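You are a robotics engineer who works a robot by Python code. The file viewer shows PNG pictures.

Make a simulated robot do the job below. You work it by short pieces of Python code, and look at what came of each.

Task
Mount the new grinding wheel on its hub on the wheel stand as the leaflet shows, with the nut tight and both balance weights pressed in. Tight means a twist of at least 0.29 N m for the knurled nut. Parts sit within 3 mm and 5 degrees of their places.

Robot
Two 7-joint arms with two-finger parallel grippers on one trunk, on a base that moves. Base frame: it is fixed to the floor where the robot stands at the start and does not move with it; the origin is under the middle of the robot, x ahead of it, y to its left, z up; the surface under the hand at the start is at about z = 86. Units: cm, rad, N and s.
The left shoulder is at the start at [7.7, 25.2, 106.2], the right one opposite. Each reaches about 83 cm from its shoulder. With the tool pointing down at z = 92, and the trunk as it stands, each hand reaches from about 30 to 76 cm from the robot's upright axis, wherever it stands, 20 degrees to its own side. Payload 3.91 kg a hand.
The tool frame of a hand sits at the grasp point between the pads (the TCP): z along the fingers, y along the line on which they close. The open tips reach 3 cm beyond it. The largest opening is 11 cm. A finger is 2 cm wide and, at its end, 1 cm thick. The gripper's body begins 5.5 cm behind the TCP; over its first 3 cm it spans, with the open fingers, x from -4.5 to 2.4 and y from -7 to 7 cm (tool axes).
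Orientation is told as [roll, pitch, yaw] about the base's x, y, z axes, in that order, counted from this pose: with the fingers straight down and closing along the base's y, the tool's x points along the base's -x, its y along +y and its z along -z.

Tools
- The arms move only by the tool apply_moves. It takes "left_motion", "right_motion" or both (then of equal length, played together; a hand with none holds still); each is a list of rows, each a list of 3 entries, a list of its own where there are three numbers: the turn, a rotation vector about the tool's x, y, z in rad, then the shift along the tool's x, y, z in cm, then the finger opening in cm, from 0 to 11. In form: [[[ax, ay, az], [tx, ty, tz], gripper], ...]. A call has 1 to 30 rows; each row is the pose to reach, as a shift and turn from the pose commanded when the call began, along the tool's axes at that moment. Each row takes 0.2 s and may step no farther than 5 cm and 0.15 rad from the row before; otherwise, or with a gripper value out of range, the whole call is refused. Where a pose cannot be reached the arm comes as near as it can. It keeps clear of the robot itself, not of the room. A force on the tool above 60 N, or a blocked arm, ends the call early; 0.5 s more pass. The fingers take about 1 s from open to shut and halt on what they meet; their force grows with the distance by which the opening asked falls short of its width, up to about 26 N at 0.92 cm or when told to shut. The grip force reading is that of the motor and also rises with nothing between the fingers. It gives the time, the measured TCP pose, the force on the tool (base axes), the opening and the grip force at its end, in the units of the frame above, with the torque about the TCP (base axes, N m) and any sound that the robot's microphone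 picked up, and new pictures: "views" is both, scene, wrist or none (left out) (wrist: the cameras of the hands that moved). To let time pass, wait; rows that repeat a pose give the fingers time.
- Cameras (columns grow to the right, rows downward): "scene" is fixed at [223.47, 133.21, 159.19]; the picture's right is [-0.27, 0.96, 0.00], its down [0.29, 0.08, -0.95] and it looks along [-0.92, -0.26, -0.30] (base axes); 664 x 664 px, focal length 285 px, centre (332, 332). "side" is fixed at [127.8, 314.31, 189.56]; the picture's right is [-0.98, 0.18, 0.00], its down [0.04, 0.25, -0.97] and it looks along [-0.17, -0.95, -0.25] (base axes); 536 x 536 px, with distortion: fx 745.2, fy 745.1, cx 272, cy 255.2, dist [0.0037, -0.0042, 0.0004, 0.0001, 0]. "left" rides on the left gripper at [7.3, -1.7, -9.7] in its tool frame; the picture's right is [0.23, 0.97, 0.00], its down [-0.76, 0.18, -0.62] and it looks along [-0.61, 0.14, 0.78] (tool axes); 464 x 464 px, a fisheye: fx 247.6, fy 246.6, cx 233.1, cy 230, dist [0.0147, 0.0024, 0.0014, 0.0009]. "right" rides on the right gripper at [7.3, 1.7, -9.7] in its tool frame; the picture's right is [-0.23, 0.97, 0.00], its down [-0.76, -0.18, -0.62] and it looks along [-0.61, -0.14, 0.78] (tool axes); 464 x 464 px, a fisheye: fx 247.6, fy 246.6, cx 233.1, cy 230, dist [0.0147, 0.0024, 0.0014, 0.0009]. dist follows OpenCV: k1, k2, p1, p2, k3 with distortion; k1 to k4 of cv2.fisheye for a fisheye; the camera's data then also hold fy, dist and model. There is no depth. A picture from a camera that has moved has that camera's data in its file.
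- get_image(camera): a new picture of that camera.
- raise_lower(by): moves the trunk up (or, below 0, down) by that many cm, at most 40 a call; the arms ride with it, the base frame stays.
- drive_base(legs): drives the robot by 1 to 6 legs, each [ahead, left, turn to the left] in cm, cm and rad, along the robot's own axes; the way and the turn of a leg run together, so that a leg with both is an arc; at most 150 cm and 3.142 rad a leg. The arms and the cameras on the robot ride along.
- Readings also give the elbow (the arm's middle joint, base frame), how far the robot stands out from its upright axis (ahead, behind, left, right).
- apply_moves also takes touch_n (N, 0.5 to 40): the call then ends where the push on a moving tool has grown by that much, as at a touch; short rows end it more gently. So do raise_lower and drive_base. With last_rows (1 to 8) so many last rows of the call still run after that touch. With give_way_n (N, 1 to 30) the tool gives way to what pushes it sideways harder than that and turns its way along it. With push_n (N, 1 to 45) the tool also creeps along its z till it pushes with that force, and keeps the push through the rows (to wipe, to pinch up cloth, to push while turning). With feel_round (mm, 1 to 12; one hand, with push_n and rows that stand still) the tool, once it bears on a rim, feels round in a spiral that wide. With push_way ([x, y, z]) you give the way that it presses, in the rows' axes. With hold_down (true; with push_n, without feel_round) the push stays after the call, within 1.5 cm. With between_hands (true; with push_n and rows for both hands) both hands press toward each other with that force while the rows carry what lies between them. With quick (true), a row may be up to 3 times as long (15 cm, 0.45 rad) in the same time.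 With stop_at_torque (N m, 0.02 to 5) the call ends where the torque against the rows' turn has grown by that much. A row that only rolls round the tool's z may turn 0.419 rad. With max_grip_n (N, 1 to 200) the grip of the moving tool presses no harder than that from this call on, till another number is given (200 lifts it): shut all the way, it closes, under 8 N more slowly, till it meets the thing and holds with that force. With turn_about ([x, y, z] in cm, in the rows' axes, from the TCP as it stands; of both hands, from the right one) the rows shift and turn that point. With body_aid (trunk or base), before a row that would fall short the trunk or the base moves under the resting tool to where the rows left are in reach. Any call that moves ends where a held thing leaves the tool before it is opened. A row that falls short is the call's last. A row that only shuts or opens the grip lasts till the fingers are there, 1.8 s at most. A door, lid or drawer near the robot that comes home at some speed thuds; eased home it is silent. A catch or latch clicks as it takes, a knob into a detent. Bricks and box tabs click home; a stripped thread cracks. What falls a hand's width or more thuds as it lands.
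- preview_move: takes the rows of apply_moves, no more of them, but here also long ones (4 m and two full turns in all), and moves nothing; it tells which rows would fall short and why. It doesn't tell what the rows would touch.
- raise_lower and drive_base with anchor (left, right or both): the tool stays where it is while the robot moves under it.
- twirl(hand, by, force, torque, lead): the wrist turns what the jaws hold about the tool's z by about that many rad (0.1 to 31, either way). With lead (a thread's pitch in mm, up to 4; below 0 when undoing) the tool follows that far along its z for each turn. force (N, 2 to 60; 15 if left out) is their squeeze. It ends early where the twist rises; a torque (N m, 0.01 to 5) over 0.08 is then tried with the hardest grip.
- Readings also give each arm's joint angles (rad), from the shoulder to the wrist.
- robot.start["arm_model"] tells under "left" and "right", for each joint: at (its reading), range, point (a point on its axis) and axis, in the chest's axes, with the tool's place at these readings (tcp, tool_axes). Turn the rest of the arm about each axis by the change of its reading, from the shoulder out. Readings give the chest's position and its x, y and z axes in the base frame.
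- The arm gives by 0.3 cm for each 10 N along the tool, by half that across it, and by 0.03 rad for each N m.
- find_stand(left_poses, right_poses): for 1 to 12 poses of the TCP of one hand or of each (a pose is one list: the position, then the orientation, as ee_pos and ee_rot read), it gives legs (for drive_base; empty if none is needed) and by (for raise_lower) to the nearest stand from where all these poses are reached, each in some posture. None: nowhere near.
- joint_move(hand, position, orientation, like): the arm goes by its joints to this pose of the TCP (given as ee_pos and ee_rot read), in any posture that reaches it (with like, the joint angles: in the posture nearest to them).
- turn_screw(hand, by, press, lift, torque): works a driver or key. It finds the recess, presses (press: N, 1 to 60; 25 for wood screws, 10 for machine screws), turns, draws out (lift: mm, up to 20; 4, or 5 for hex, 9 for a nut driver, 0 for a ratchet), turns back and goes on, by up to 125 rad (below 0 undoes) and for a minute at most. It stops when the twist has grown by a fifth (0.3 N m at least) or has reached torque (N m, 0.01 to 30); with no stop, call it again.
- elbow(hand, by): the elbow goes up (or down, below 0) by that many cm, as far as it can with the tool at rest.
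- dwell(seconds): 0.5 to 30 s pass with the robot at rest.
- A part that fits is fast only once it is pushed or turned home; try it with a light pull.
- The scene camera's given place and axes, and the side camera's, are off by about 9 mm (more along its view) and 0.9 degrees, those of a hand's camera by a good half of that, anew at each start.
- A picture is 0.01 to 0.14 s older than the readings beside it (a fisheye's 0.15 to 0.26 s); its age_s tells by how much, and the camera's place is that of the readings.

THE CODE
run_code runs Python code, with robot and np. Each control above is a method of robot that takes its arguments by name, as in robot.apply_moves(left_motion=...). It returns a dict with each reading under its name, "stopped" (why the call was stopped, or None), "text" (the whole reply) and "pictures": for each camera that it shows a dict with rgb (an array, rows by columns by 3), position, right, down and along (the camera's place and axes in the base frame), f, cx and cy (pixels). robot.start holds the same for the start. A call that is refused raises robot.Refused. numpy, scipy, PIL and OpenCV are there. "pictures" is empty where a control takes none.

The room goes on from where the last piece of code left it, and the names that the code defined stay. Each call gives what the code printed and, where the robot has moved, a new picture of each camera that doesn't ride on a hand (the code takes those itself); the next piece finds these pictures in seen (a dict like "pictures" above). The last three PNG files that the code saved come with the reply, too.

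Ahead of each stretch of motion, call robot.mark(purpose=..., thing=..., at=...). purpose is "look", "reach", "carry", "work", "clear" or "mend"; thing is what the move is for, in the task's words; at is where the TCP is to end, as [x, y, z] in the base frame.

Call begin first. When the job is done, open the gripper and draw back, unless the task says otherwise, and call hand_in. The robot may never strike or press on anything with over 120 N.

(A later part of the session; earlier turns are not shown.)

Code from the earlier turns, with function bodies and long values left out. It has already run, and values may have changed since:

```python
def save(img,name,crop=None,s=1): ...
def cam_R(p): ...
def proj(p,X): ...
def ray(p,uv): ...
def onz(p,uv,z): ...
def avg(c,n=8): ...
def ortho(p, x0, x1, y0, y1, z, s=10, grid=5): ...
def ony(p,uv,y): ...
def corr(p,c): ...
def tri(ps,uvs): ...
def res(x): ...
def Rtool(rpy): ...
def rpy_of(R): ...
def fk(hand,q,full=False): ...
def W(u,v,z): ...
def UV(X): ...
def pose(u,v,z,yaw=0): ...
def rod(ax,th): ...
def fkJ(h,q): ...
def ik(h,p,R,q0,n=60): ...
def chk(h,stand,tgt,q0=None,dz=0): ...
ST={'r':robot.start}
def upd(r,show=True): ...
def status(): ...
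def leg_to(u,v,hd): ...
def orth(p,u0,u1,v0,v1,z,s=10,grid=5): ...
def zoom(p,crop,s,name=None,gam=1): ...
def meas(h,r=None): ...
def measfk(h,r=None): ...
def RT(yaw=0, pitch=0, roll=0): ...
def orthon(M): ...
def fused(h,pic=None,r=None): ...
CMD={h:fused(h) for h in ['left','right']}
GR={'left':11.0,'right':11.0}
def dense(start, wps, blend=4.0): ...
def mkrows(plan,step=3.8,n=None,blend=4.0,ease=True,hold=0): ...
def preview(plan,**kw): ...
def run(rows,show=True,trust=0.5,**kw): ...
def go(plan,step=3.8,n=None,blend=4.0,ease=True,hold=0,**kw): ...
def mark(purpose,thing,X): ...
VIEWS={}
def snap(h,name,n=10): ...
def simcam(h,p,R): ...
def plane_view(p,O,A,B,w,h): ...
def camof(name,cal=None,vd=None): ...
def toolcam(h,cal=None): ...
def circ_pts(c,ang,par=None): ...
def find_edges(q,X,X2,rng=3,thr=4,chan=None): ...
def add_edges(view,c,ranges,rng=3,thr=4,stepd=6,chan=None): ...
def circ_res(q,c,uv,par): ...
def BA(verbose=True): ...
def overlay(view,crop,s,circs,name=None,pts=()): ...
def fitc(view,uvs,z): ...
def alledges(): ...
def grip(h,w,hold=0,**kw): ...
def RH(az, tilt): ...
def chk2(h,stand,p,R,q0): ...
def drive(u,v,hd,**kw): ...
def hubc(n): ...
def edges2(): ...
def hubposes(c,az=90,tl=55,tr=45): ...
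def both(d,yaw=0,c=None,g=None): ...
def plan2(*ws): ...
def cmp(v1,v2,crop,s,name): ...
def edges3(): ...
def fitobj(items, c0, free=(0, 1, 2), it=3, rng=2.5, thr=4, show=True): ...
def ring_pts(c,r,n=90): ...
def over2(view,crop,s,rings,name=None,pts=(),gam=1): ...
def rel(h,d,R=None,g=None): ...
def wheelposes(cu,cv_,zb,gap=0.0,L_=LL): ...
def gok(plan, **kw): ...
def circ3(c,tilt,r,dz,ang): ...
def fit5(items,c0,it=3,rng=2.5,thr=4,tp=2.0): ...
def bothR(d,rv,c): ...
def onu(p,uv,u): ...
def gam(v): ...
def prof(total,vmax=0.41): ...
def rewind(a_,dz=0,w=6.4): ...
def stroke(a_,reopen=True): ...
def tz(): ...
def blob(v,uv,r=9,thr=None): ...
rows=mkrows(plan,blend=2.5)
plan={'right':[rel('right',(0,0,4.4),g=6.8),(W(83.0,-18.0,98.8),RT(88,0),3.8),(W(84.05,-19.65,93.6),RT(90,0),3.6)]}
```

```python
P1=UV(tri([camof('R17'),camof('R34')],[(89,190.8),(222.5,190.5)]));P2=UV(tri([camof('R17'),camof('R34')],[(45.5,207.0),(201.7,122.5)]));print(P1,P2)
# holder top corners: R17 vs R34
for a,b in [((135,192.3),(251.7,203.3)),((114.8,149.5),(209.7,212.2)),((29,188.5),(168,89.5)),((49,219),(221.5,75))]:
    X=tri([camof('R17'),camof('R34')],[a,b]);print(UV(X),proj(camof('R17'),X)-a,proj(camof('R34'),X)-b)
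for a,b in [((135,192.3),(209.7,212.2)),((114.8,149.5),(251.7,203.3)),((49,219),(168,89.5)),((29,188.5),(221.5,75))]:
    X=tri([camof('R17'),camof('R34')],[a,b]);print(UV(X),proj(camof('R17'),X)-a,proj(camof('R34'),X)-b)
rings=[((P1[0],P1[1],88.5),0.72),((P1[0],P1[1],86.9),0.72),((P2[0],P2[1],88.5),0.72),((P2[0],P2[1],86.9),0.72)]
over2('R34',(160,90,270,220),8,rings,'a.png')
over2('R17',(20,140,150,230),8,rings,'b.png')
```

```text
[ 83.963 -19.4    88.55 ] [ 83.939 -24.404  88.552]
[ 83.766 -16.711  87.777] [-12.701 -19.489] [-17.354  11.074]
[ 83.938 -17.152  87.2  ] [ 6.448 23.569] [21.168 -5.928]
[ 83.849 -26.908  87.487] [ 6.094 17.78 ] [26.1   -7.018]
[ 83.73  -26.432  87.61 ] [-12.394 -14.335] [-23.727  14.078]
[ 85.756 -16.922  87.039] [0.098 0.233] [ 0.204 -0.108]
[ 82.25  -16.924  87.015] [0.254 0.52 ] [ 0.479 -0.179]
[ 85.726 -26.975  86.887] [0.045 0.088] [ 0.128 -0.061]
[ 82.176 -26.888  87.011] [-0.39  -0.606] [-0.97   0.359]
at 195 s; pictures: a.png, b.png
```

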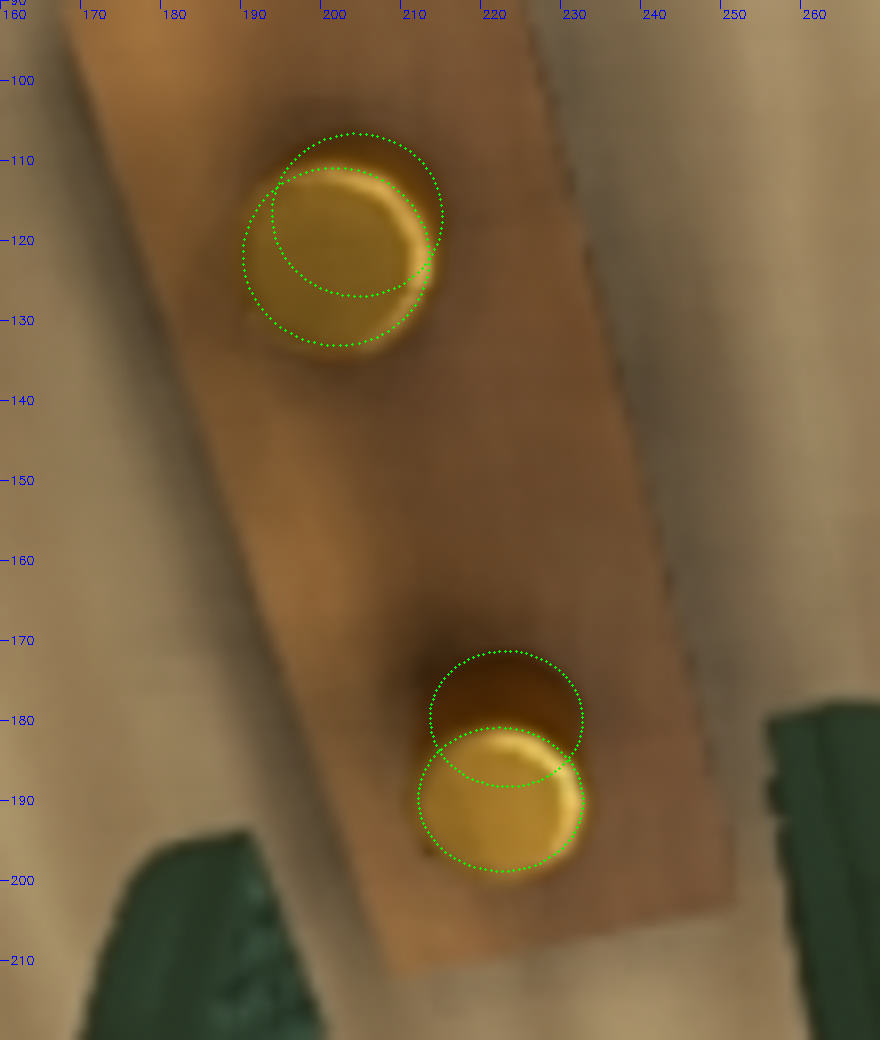

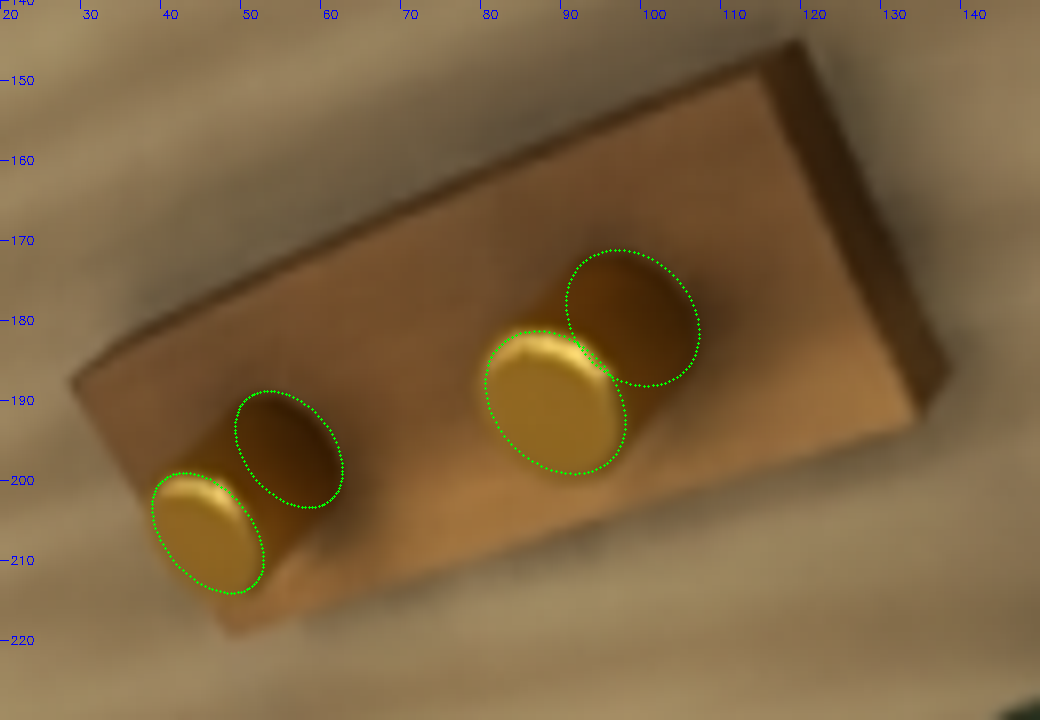

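```python
CMD['right']=fused('right')
mark('reach','first balance weight',W(83.97,-19.40,90.3))
go({'right':[(W(83.97,-19.40,91.8),RT(90,0),3.2),(W(83.97,-19.40,90.3),RT(90,0),3.0)]},n=4,blend=1.0)
snap('right','R35')
over2('R35',(160,120,280,240),8,[((83.97,-19.4,88.55),0.78),((83.97,-19.4,86.97),0.78)],'a.png',pts=[VIEWS['R35']['tcp']+VIEWS['R35']['Rt'][:,2]*1.75])
```

```text
t 196.4 stopped: None
  left uvz [ 61.962  40.106 100.9  ] rpy [-0.057 60.161 90.137] w 10.87 gf 0.1 F [ 1.079 -0.544  0.   ] T [ 0.006 -0.008 -0.02 ] q [ 1.747  1.035 -0.951  2.243 -0.993  1.009 -0.618]
  right uvz [ 84.074 -19.489  90.33 ] rpy [ 0.229  0.115 90.137] w 3.05 gf 0.0 F [0.374 0.173 0.3  ] T [-0.023 -0.019  0.07 ] q [ 2.18   1.197 -1.52   1.436  1.574 -1.665 -1.206]
  base uv [24.942 24.404] hd 7.2 chest z 106.81
  > right joints allow a turn about the tool's z of: [4.189, -1.745]
   right fused [ 84.168 -19.505  90.335] minus aim [ 0.198 -0.105  0.035] rot deg [-0.14   0.209  0.123]
at 196 s; pictures: scene, side, a.png
```

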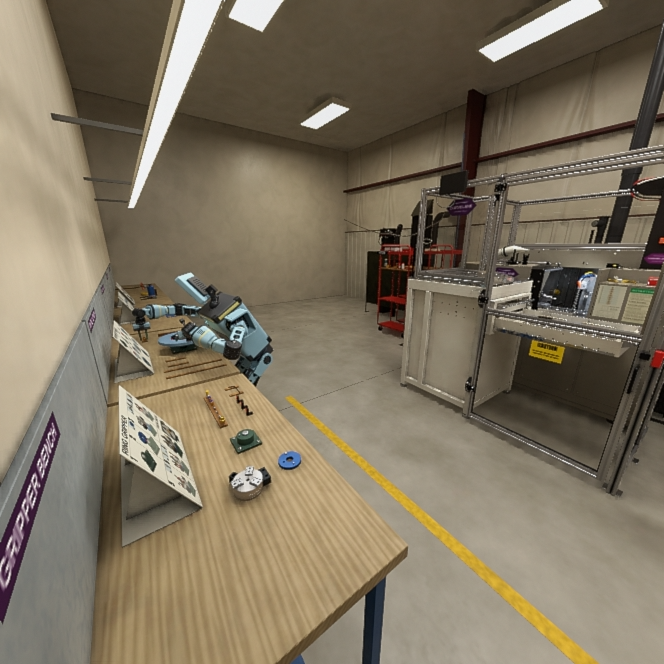

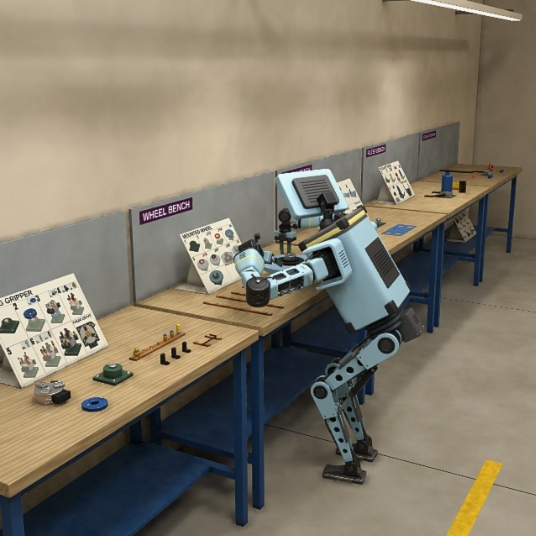

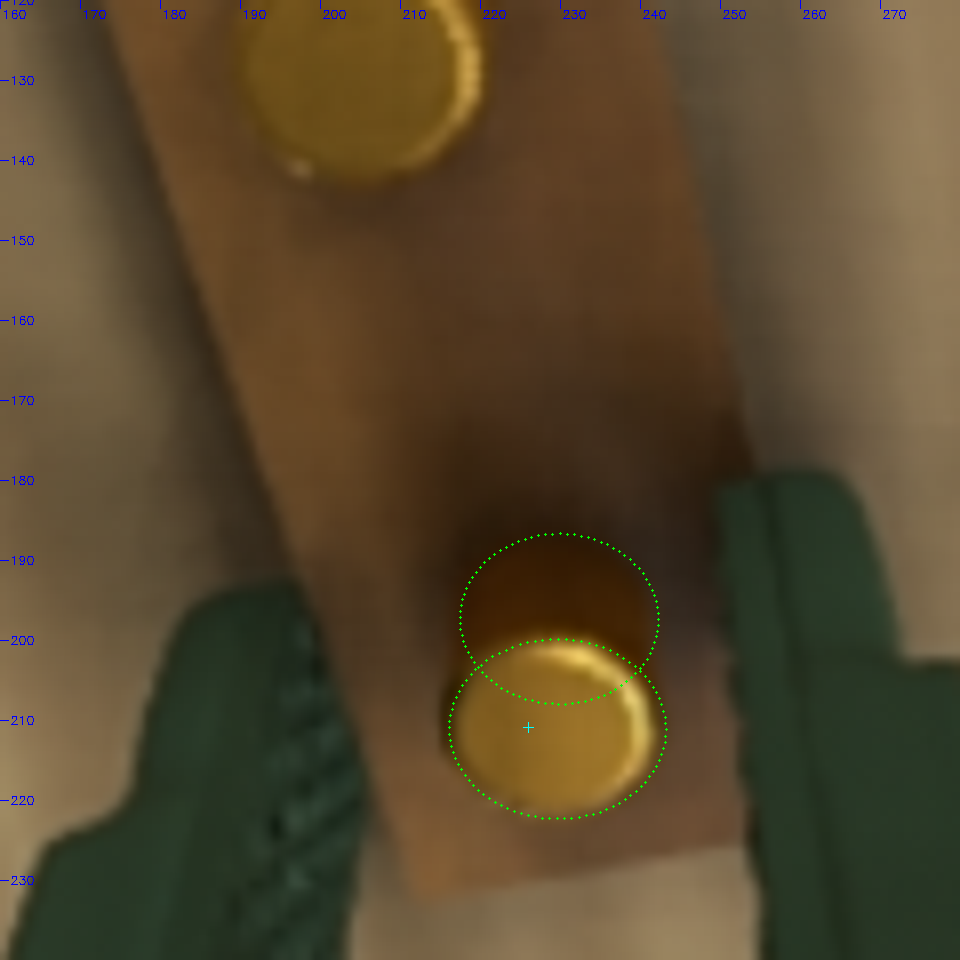

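```python
CMD['right']=fused('right')
go({'right':[rel('right',(-0.12,0.07,0),g=2.0)]},n=2,ease=False)
grip('right',0,max_grip_n=200)
snap('right','R36')
over2('R36',(160,120,280,240),8,[((83.97,-19.4,88.55),0.78),((83.97,-19.4,86.97),0.78)],'a.png',pts=[VIEWS['R36']['tcp']+VIEWS['R36']['Rt'][:,2]*1.75])
```

```text
t 197.3 stopped: None
  left uvz [ 61.962  40.106 100.9  ] rpy [-0.057 60.161 90.137] w 10.87 gf 0.0 F [-0.28 -0.61 -0.3 ] T [ 0.033 -0.025 -0.03 ] q [ 1.747  1.035 -0.951  2.243 -0.993  1.009 -0.618]
  right uvz [ 83.936 -19.382  90.32 ] rpy [ 0.229  0.115 90.137] w 2.03 gf 0.0 F [-0.266  0.171  0.   ] T [ 0.022  0.005 -0.02 ] q [ 2.18   1.197 -1.52   1.44   1.574 -1.665 -1.201]
  base uv [24.942 24.404] hd 7.2 chest z 106.81
  > right joints allow a turn about the tool's z of: [4.189, -1.745]
   right fused [ 84.026 -19.394  90.363] minus aim [-0.022  0.041  0.028] rot deg [ 0.028  0.01  -0.047]
t 197.9 stopped: None
  left uvz [ 61.962  40.106 100.9  ] rpy [-0.057 60.161 90.137] w 10.87 gf 0.0 F [-0.342 -0.532 -0.8  ] T [0.008 0.006 0.   ] q [ 1.747  1.035 -0.951  2.243 -0.993  1.009 -0.618]
  right uvz [ 84.133 -19.403  90.21 ] rpy [ 0.229  0.115 90.137] w 1.48 gf 26.3 F [-0.002  0.64  -0.2  ] T [ 0.067 -0.036 -0.02 ] q [ 2.178  1.199 -1.518  1.442  1.574 -1.665 -1.203]
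  base uv [24.942 24.404] hd 7.2 chest z 106.81
  > right joints allow a turn about the tool's z of: [4.189, -1.745]
   right fused [ 84.08  -19.448  90.331] minus aim [ 0.044 -0.033 -0.018] rot deg [0.03  0.007 0.018]
at 198 s; pictures: scene, side, a.png
```

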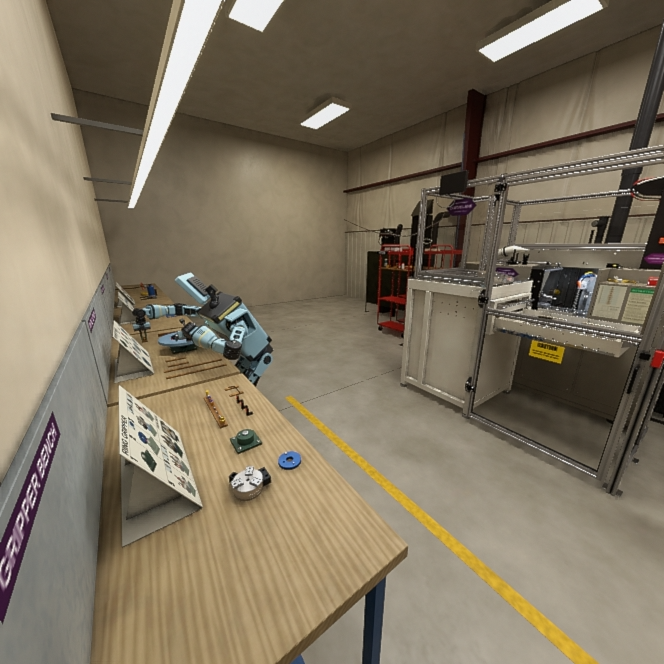

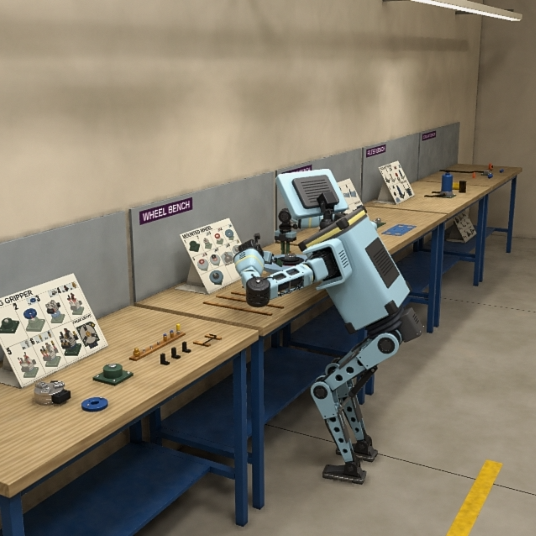

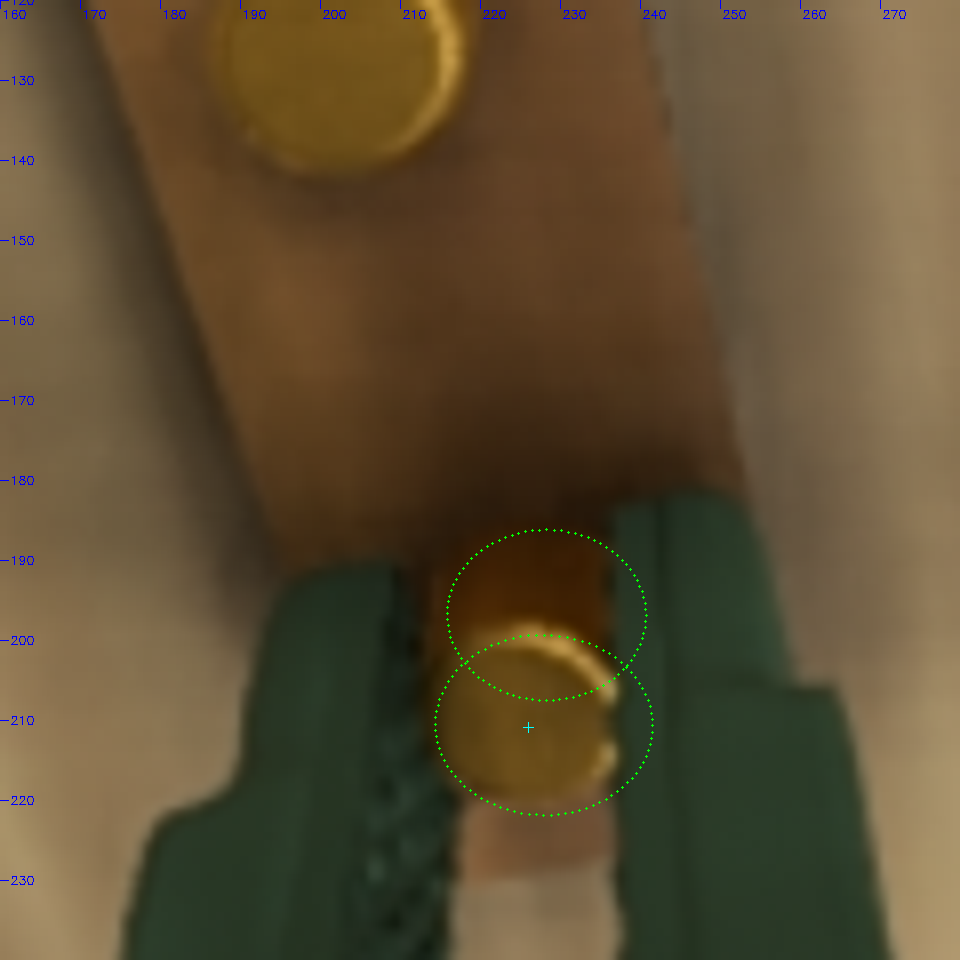

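```python
mark('carry','first balance weight',W(62.17,22.8,101.2))
go({'right':[rel('right',(0,0,1.8))]},n=3)
snap('right','R37',n=4)
zoom(VIEWS['R37'],(160,120,280,240),8,'a.png')
r=ST['r']
assert abs(r['right_grip_width']-1.48)<0.15
```

```text
t 198.8 stopped: None
  left uvz [ 61.962  40.106 100.9  ] rpy [-0.057 60.161 90.137] w 10.87 gf 0.1 F [ 0.203 -0.093 -0.4  ] T [-0.005 -0.042 -0.02 ] q [ 1.747  1.035 -0.951  2.243 -0.993  1.009 -0.618]
  right uvz [ 83.98  -19.308  92.03 ] rpy [ 0.229  0.115 90.137] w 1.48 gf 26.3 F [ 0.22  -0.593 -1.3  ] T [0.016 0.013 0.   ] q [ 2.204  1.194 -1.499  1.44   1.578 -1.709 -1.199]
  base uv [24.942 24.404] hd 7.2 chest z 106.81
  > right joints allow a turn about the tool's z of: [4.189, -1.745]
   right fused [ 83.989 -19.327  92.092] minus aim [-0.069  0.105 -0.048] rot deg [-0.028 -0.033 -0.015]
at 199 s; pictures: scene, side, a.png
```

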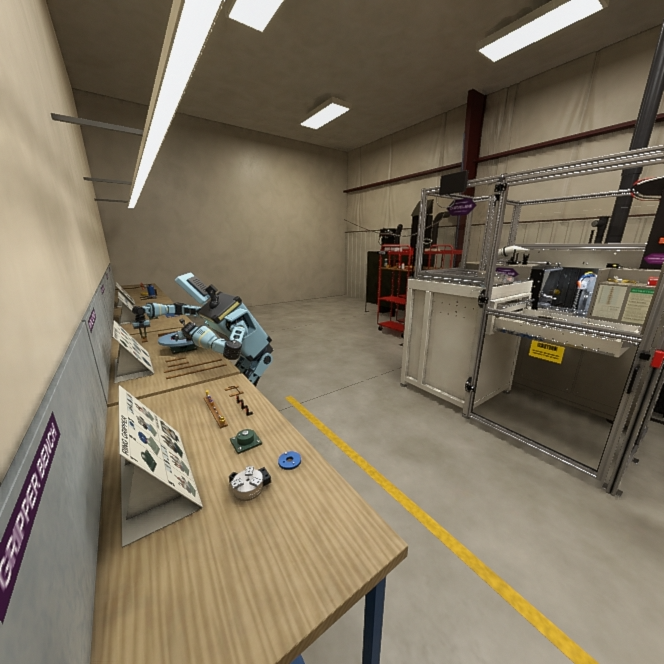

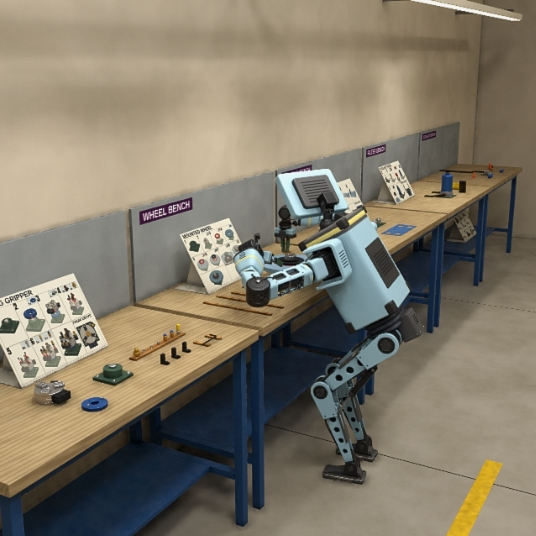

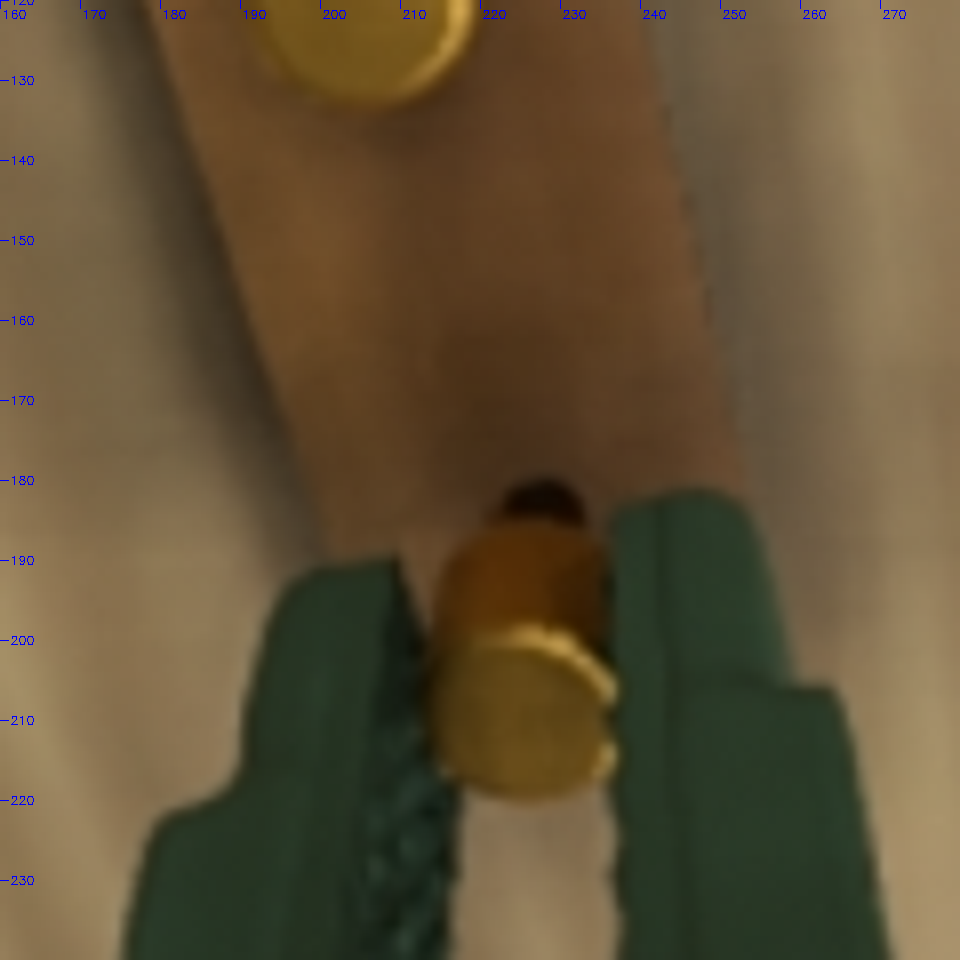

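```python
plan={'right':[(W(81.5,-14.5,100.5),RT(90,0),0),(W(70,8,104.3),RT(90,0),0),(W(62.17,22.8,104.3),RT(90,0),0),(W(62.17,22.8,101.5),RT(90,0),0)]}
rows=mkrows(plan,blend=2.0)
p0,Rs=CMD['right']
print([tuple(np.round(UV(p0+Rs@np.array(r_[1])),1)) for r_ in rows['right_motion']])
t=robot.preview_move(**rows)['text'];print(t)
assert 'every row' in t
run(rows)
snap('right','R38'); snap('left','L39')
zoom(VIEWS['R38'],(160,120,280,240),8,'a.png',gam=0.6)
zoom(VIEWS['L39'],(180,20,290,120),9,'b.png',gam=0.6)
save(zoom(VIEWS['R38'],(0,0,464,464),2),'c.png')
```

```text
[(np.float64(83.6), np.float64(-18.6), np.float64(93.5)), (np.float64(82.9), np.float64(-17.1), np.float64(96.0)), (np.float64(82.0), np.float64(-15.4), np.float64(99.0)), (np.float64(80.6), np.float64(-12.8), np.float64(100.8)), (np.float64(79.0), np.float64(-9.7), np.float64(101.3)), (np.float64(77.4), np.float64(-6.5), np.float64(101.8)), (np.float64(75.8), np.float64(-3.4), np.float64(102.4)), (np.float64(74.2), np.float64(-0.3), np.float64(102.9)), (np.float64(72.6), np.float64(2.9), np.float64(103.4)), (np.float64(71.0), np.float64(6.0), np.float64(104.0)), (np.float64(69.4), np.float64(9.2), np.float64(104.3)), (np.float64(67.7), np.float64(12.3), np.float64(104.3)), (np.float64(66.1), np.float64(15.4), np.float64(104.3)), (np.float64(64.4), np.float64(18.6), np.float64(104.3)), (np.float64(62.7), np.float64(21.7), np.float64(104.2)), (np.float64(62.2), np.float64(22.8), np.float64(102.6)), (np.float64(62.2), np.float64(22.8), np.float64(101.5))]
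every row is in reach
t 202.6 stopped: None
  left uvz [ 61.976  40.104 100.87 ] rpy [ 0.172 60.046 90.194] w 10.87 gf 0.1 F [-0.876  0.451  0.6  ] T [-0.006  0.008 -0.02 ] q [ 1.747  1.035 -0.951  2.243 -0.993  1.009 -0.618]
  right uvz [ 62.164  22.971 101.4  ] rpy [ 0.057  0.229 89.965] w 1.48 gf 25.8 F [-0.125  0.156 -0.5  ] T [ 0.019 -0.023  0.01 ] q [ 2.489  0.435 -1.449  2.079  1.981 -1.648  0.234]
  base uv [24.942 24.404] hd 7.2 chest z 106.77
  > right joints allow a turn about the tool's z of: [2.967, -3.316]
   right fused [ 62.147  22.947 101.358] minus aim [-0.023  0.147 -0.142] rot deg [-0.213  0.046  0.023]
at 203 s; pictures: scene, side, a.png, b.png, c.png
```

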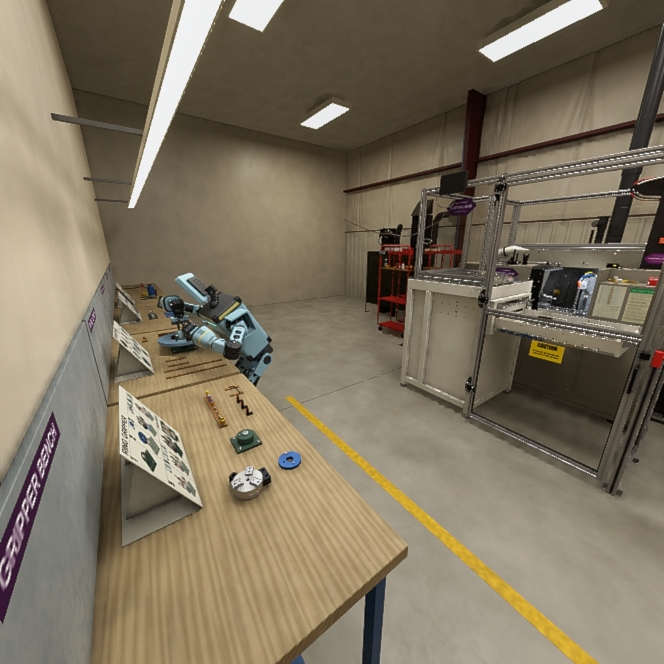

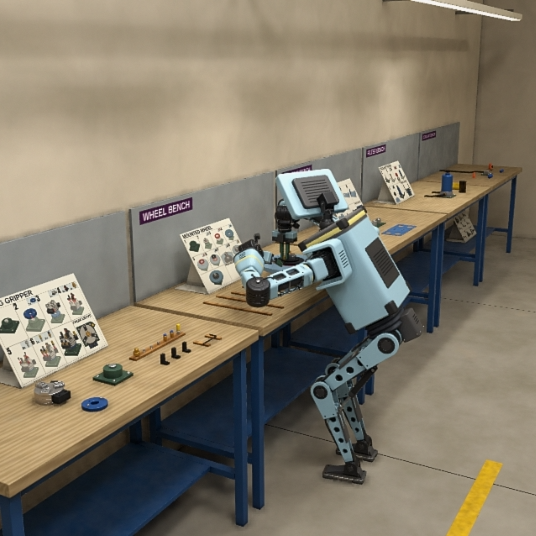

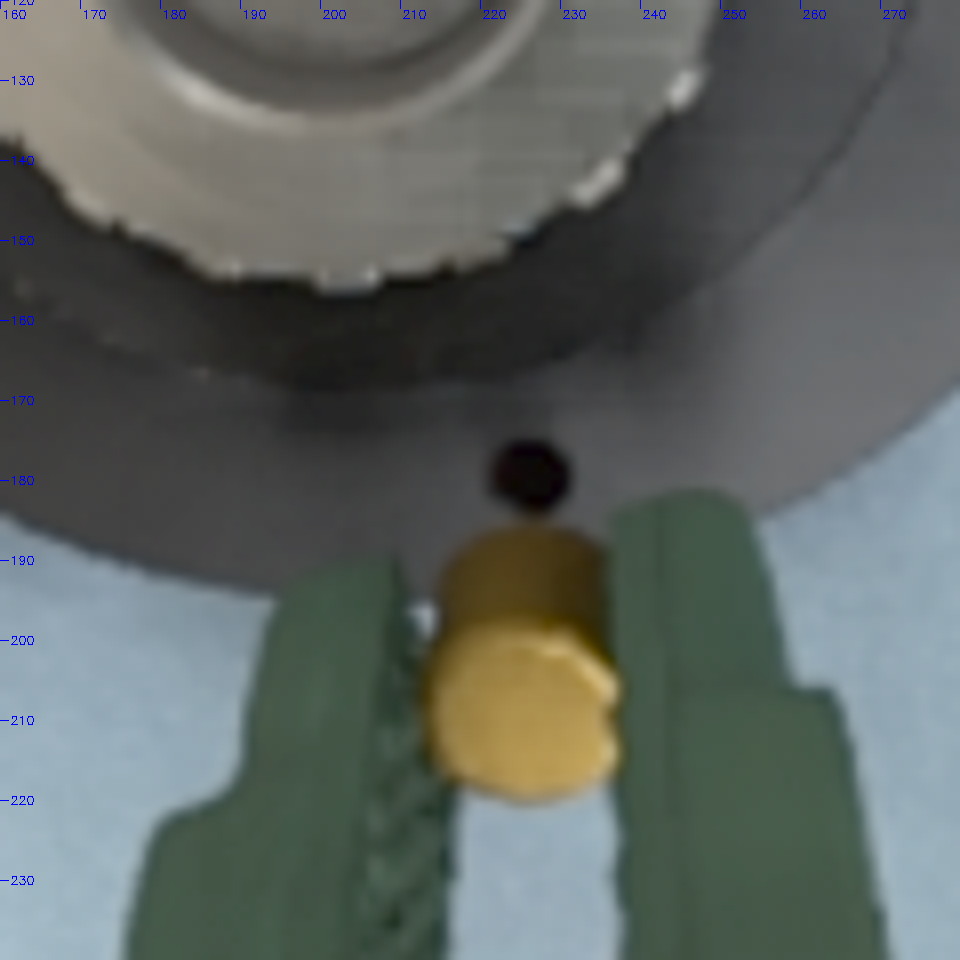

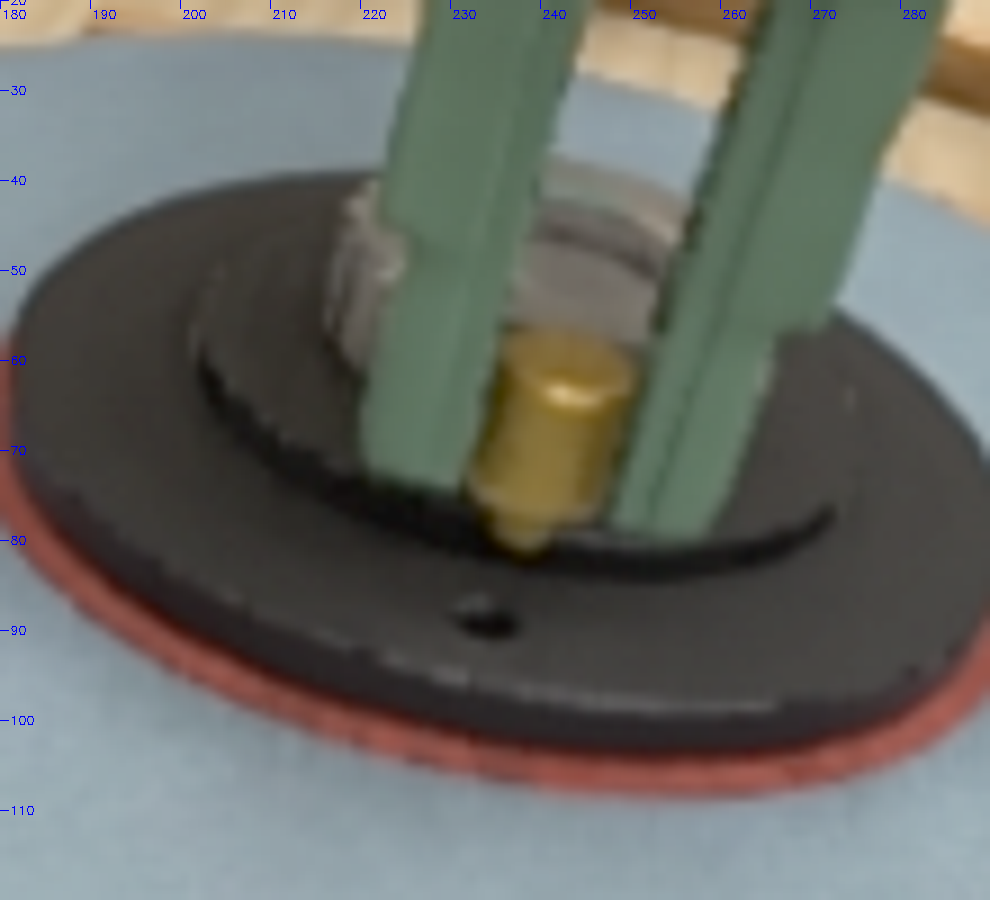

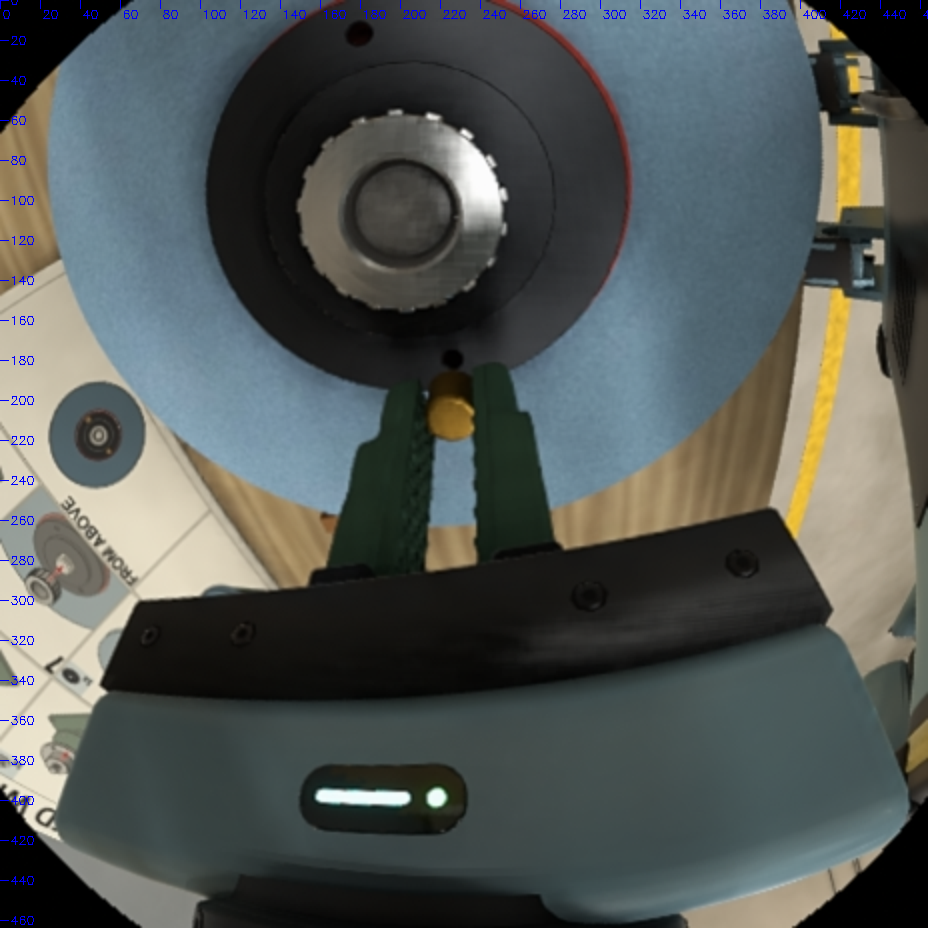

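```python
cR,cL=camof('R38'),camof('L39')
hR=blob('R38',(226.3,179.4),r=7); print(hR)
hR=np.array(hR).ravel()[:2]
H=tri([cR,cL],[hR,(234.0,88.7)]);print('hole tri',UV(H),proj(cR,H)-hR,proj(cL,H)-(234,88.7))
print('hole onz R',UV(onz(cR,[hR],96.27)),'L',UV(onz(cL,[(234,88.7)],96.27)))
T=tri([cR,cL],[(225.7,209.3),(243.2,60.5)]);print('top tri',UV(T),proj(cR,T)-(225.7,209.3),proj(cL,T)-(243.2,60.5))
v=VIEWS['R38'];print('tcp',UV(v['tcp']),'top in tool',v['Rt'].T@(T-v['tcp']))
zt=UV(v['tcp'])[2]-1.78
print('top onz',UV(onz(cR,[(225.7,209.3)],zt)),UV(onz(cL,[(243.2,60.5)],zt)))
c=UV(onz(cR,[(225.7,209.3)],zt))[0]
rings=[((c[0],c[1],zt),0.72),((c[0],c[1],zt-1.55),0.78),((c[0],c[1],zt-2.2),0.28),(tuple(UV(onz(cR,[hR],96.27))[0]),0.38)]
over2('R38',(190,160,260,230),13,rings,'a.png',gam=0.6)
over2('L39',(205,40,275,110),13,rings,'b.png',gam=0.6)
print('other hole',blob('R38',(179.5,17),r=9))
```

```text
[225.795 178.97 ]
hole tri [62.182 22.594 96.106] [-0.318  0.047] [0.199 0.073]
hole onz R [[62.137 22.519 96.27 ]] L [[62.216 22.819 96.27 ]]
top tri [62.099 22.712 99.793] [ 0.057 -0.009] [-0.033 -0.013]
tcp [ 62.147  22.947 101.358] top in tool [0.229 0.047 1.565]
top onz [[62.142 22.847 99.578]] [[62.073 22.32  99.578]]
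other hole [179.54   16.991]
at 203 s; pictures: a.png, b.png
```

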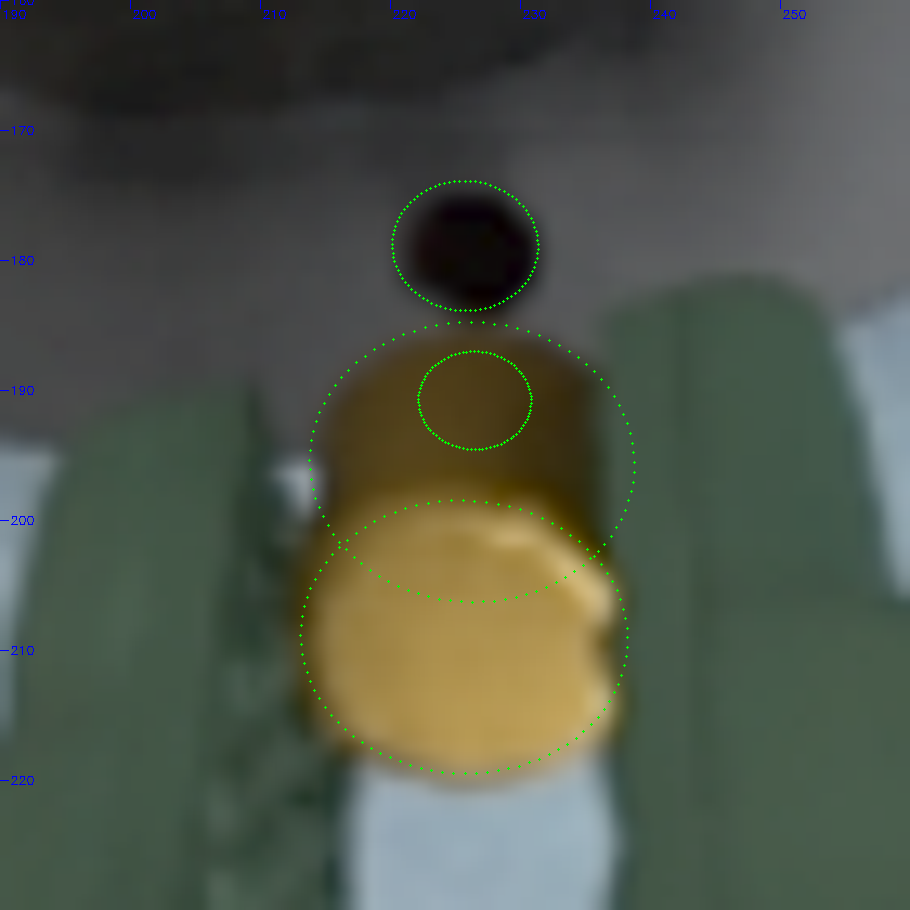

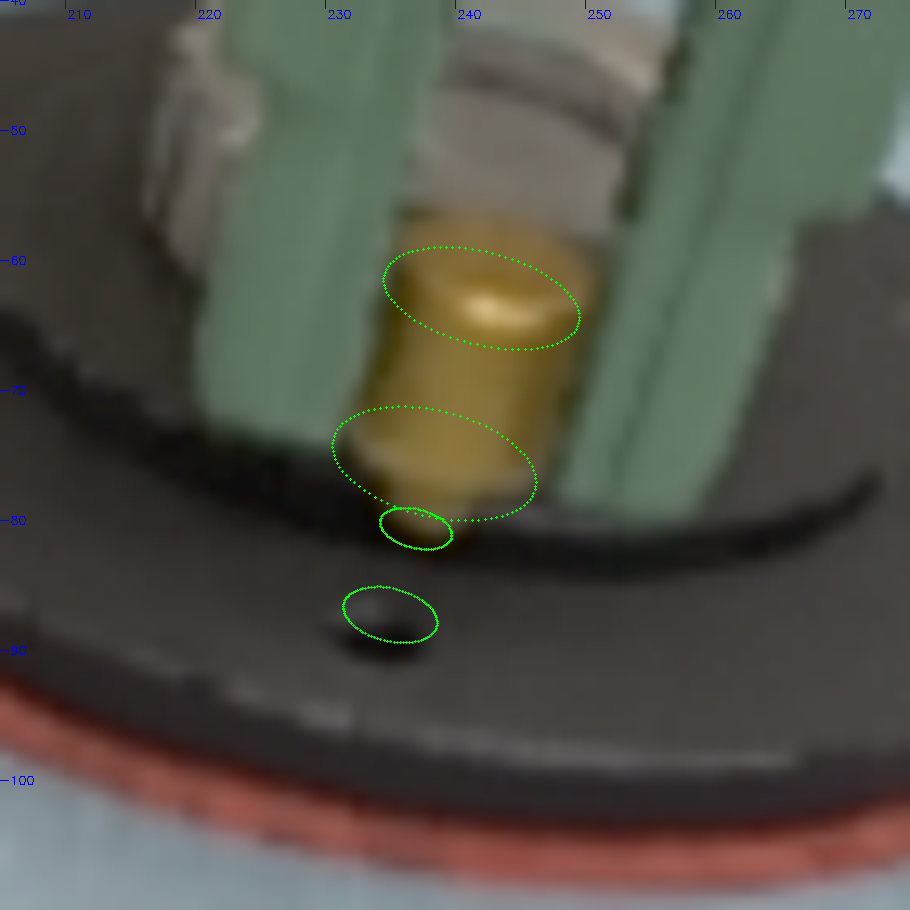

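```python
def P(view,uv,z): return UV(onz(camof(view),[np.array(uv)-0.5],z))[0]
for vname in ['R36','R37','R38']:
    v=VIEWS[vname];t=UV(v['tcp']);print(vname,'tcp',t,'top',P(vname,(225.5,209.5),t[2]-1.78))
print('holder hole',P('R37',(227.7,184.7),86.97))
for z in (96.0,96.1,96.2,96.27):
    a=P('R38',(226.3,179.5),z);b=P('R38',(180.04,17.5),z);print(z,a,b,np.linalg.norm(a-b),(a+b)/2)
for z in (96.0,96.1,96.2,96.27):
    print(z,P('L39',(234.2,88.4),z))
for z in (99.5,99.6,99.7,99.8):
    print(z,P('L39',(243,60.6),z),P('R38',(225.5,209.5),z))
zoom(VIEWS['L39'],(222,50,258,96),22,'b.png',gam=0.5)
```

```text
R36 tcp [ 84.08  -19.448  90.331] top [ 84.103 -19.573  88.551]
R37 tcp [ 83.989 -19.327  92.092] top [ 84.014 -19.454  90.312]
R38 tcp [ 62.147  22.947 101.358] top [62.176 22.818 99.578]
holder hole [ 83.976 -19.318  86.97 ]
96.0 [62.176 22.648 96.   ] [62.134 11.637 96.   ] 11.0111830986497 [62.155 17.142 96.   ]
96.1 [62.161 22.601 96.1  ] [62.12  11.661 96.1  ] 10.93997380933532 [62.141 17.131 96.1  ]
96.2 [62.147 22.554 96.2  ] [62.106 11.685 96.2  ] 10.868764520020937 [62.126 17.12  96.2  ]
96.27 [62.137 22.521 96.27 ] [62.096 11.703 96.27 ] 10.818918017500877 [62.116 17.112 96.27 ]
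96.0 [62.242 22.305 96.   ]
96.1 [62.249 22.446 96.1  ]
96.2 [62.256 22.588 96.2  ]
96.27 [62.261 22.686 96.27 ]
99.5 [62.137 22.13  99.5  ] [62.19  22.866 99.5  ]
99.6 [62.147 22.313 99.6  ] [62.172 22.804 99.6  ]
99.7 [62.157 22.495 99.7  ] [62.153 22.741 99.7  ]
99.8 [62.167 22.678 99.8  ] [62.134 22.679 99.8  ]
at 203 s; pictures: b.png
```

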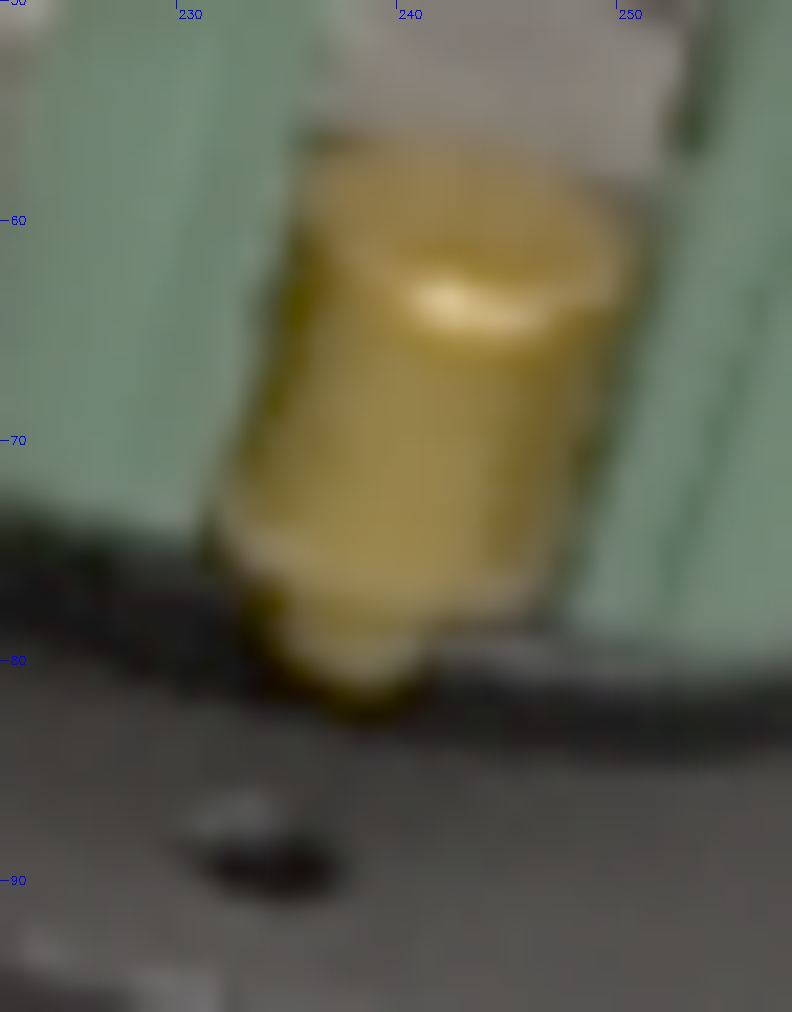

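```python
CMD['right']=fused('right')
mark('carry','first balance weight',W(62.18,22.73,99.6))
go({'right':[rel('right',(0.04,-0.2,-0.85))]},n=3)
snap('right','R39'); snap('left','L40')
zoom(VIEWS['R39'],(190,160,260,230),13,'a.png',gam=0.5)
zoom(VIEWS['L40'],(218,56,254,102),22,'b.png',gam=0.5)
```

```text
t 203.5 stopped: None
  left uvz [ 61.962  40.106 100.9  ] rpy [ 0.    60.161 90.08 ] w 10.87 gf 0.0 F [-0.452 -0.235  0.1  ] T [-0.034  0.011  0.   ] q [ 1.747  1.035 -0.949  2.243 -0.993  1.009 -0.618]
  right uvz [ 62.099  22.7   100.45 ] rpy [ 0.057  0.229 89.965] w 1.48 gf 26.5 F [-0.484  0.124  0.3  ] T [ 0.009  0.02  -0.03 ] q [ 2.473  0.443 -1.459  2.094  1.962 -1.639  0.237]
  base uv [24.942 24.404] hd 7.2 chest z 106.77
  > right joints allow a turn about the tool's z of: [2.967, -3.316]
   right fused [ 62.17   22.676 100.471] minus aim [-0.017 -0.071 -0.037] rot deg [-0.016  0.008 -0.02 ]
at 204 s; pictures: scene, side, a.png, b.png
```

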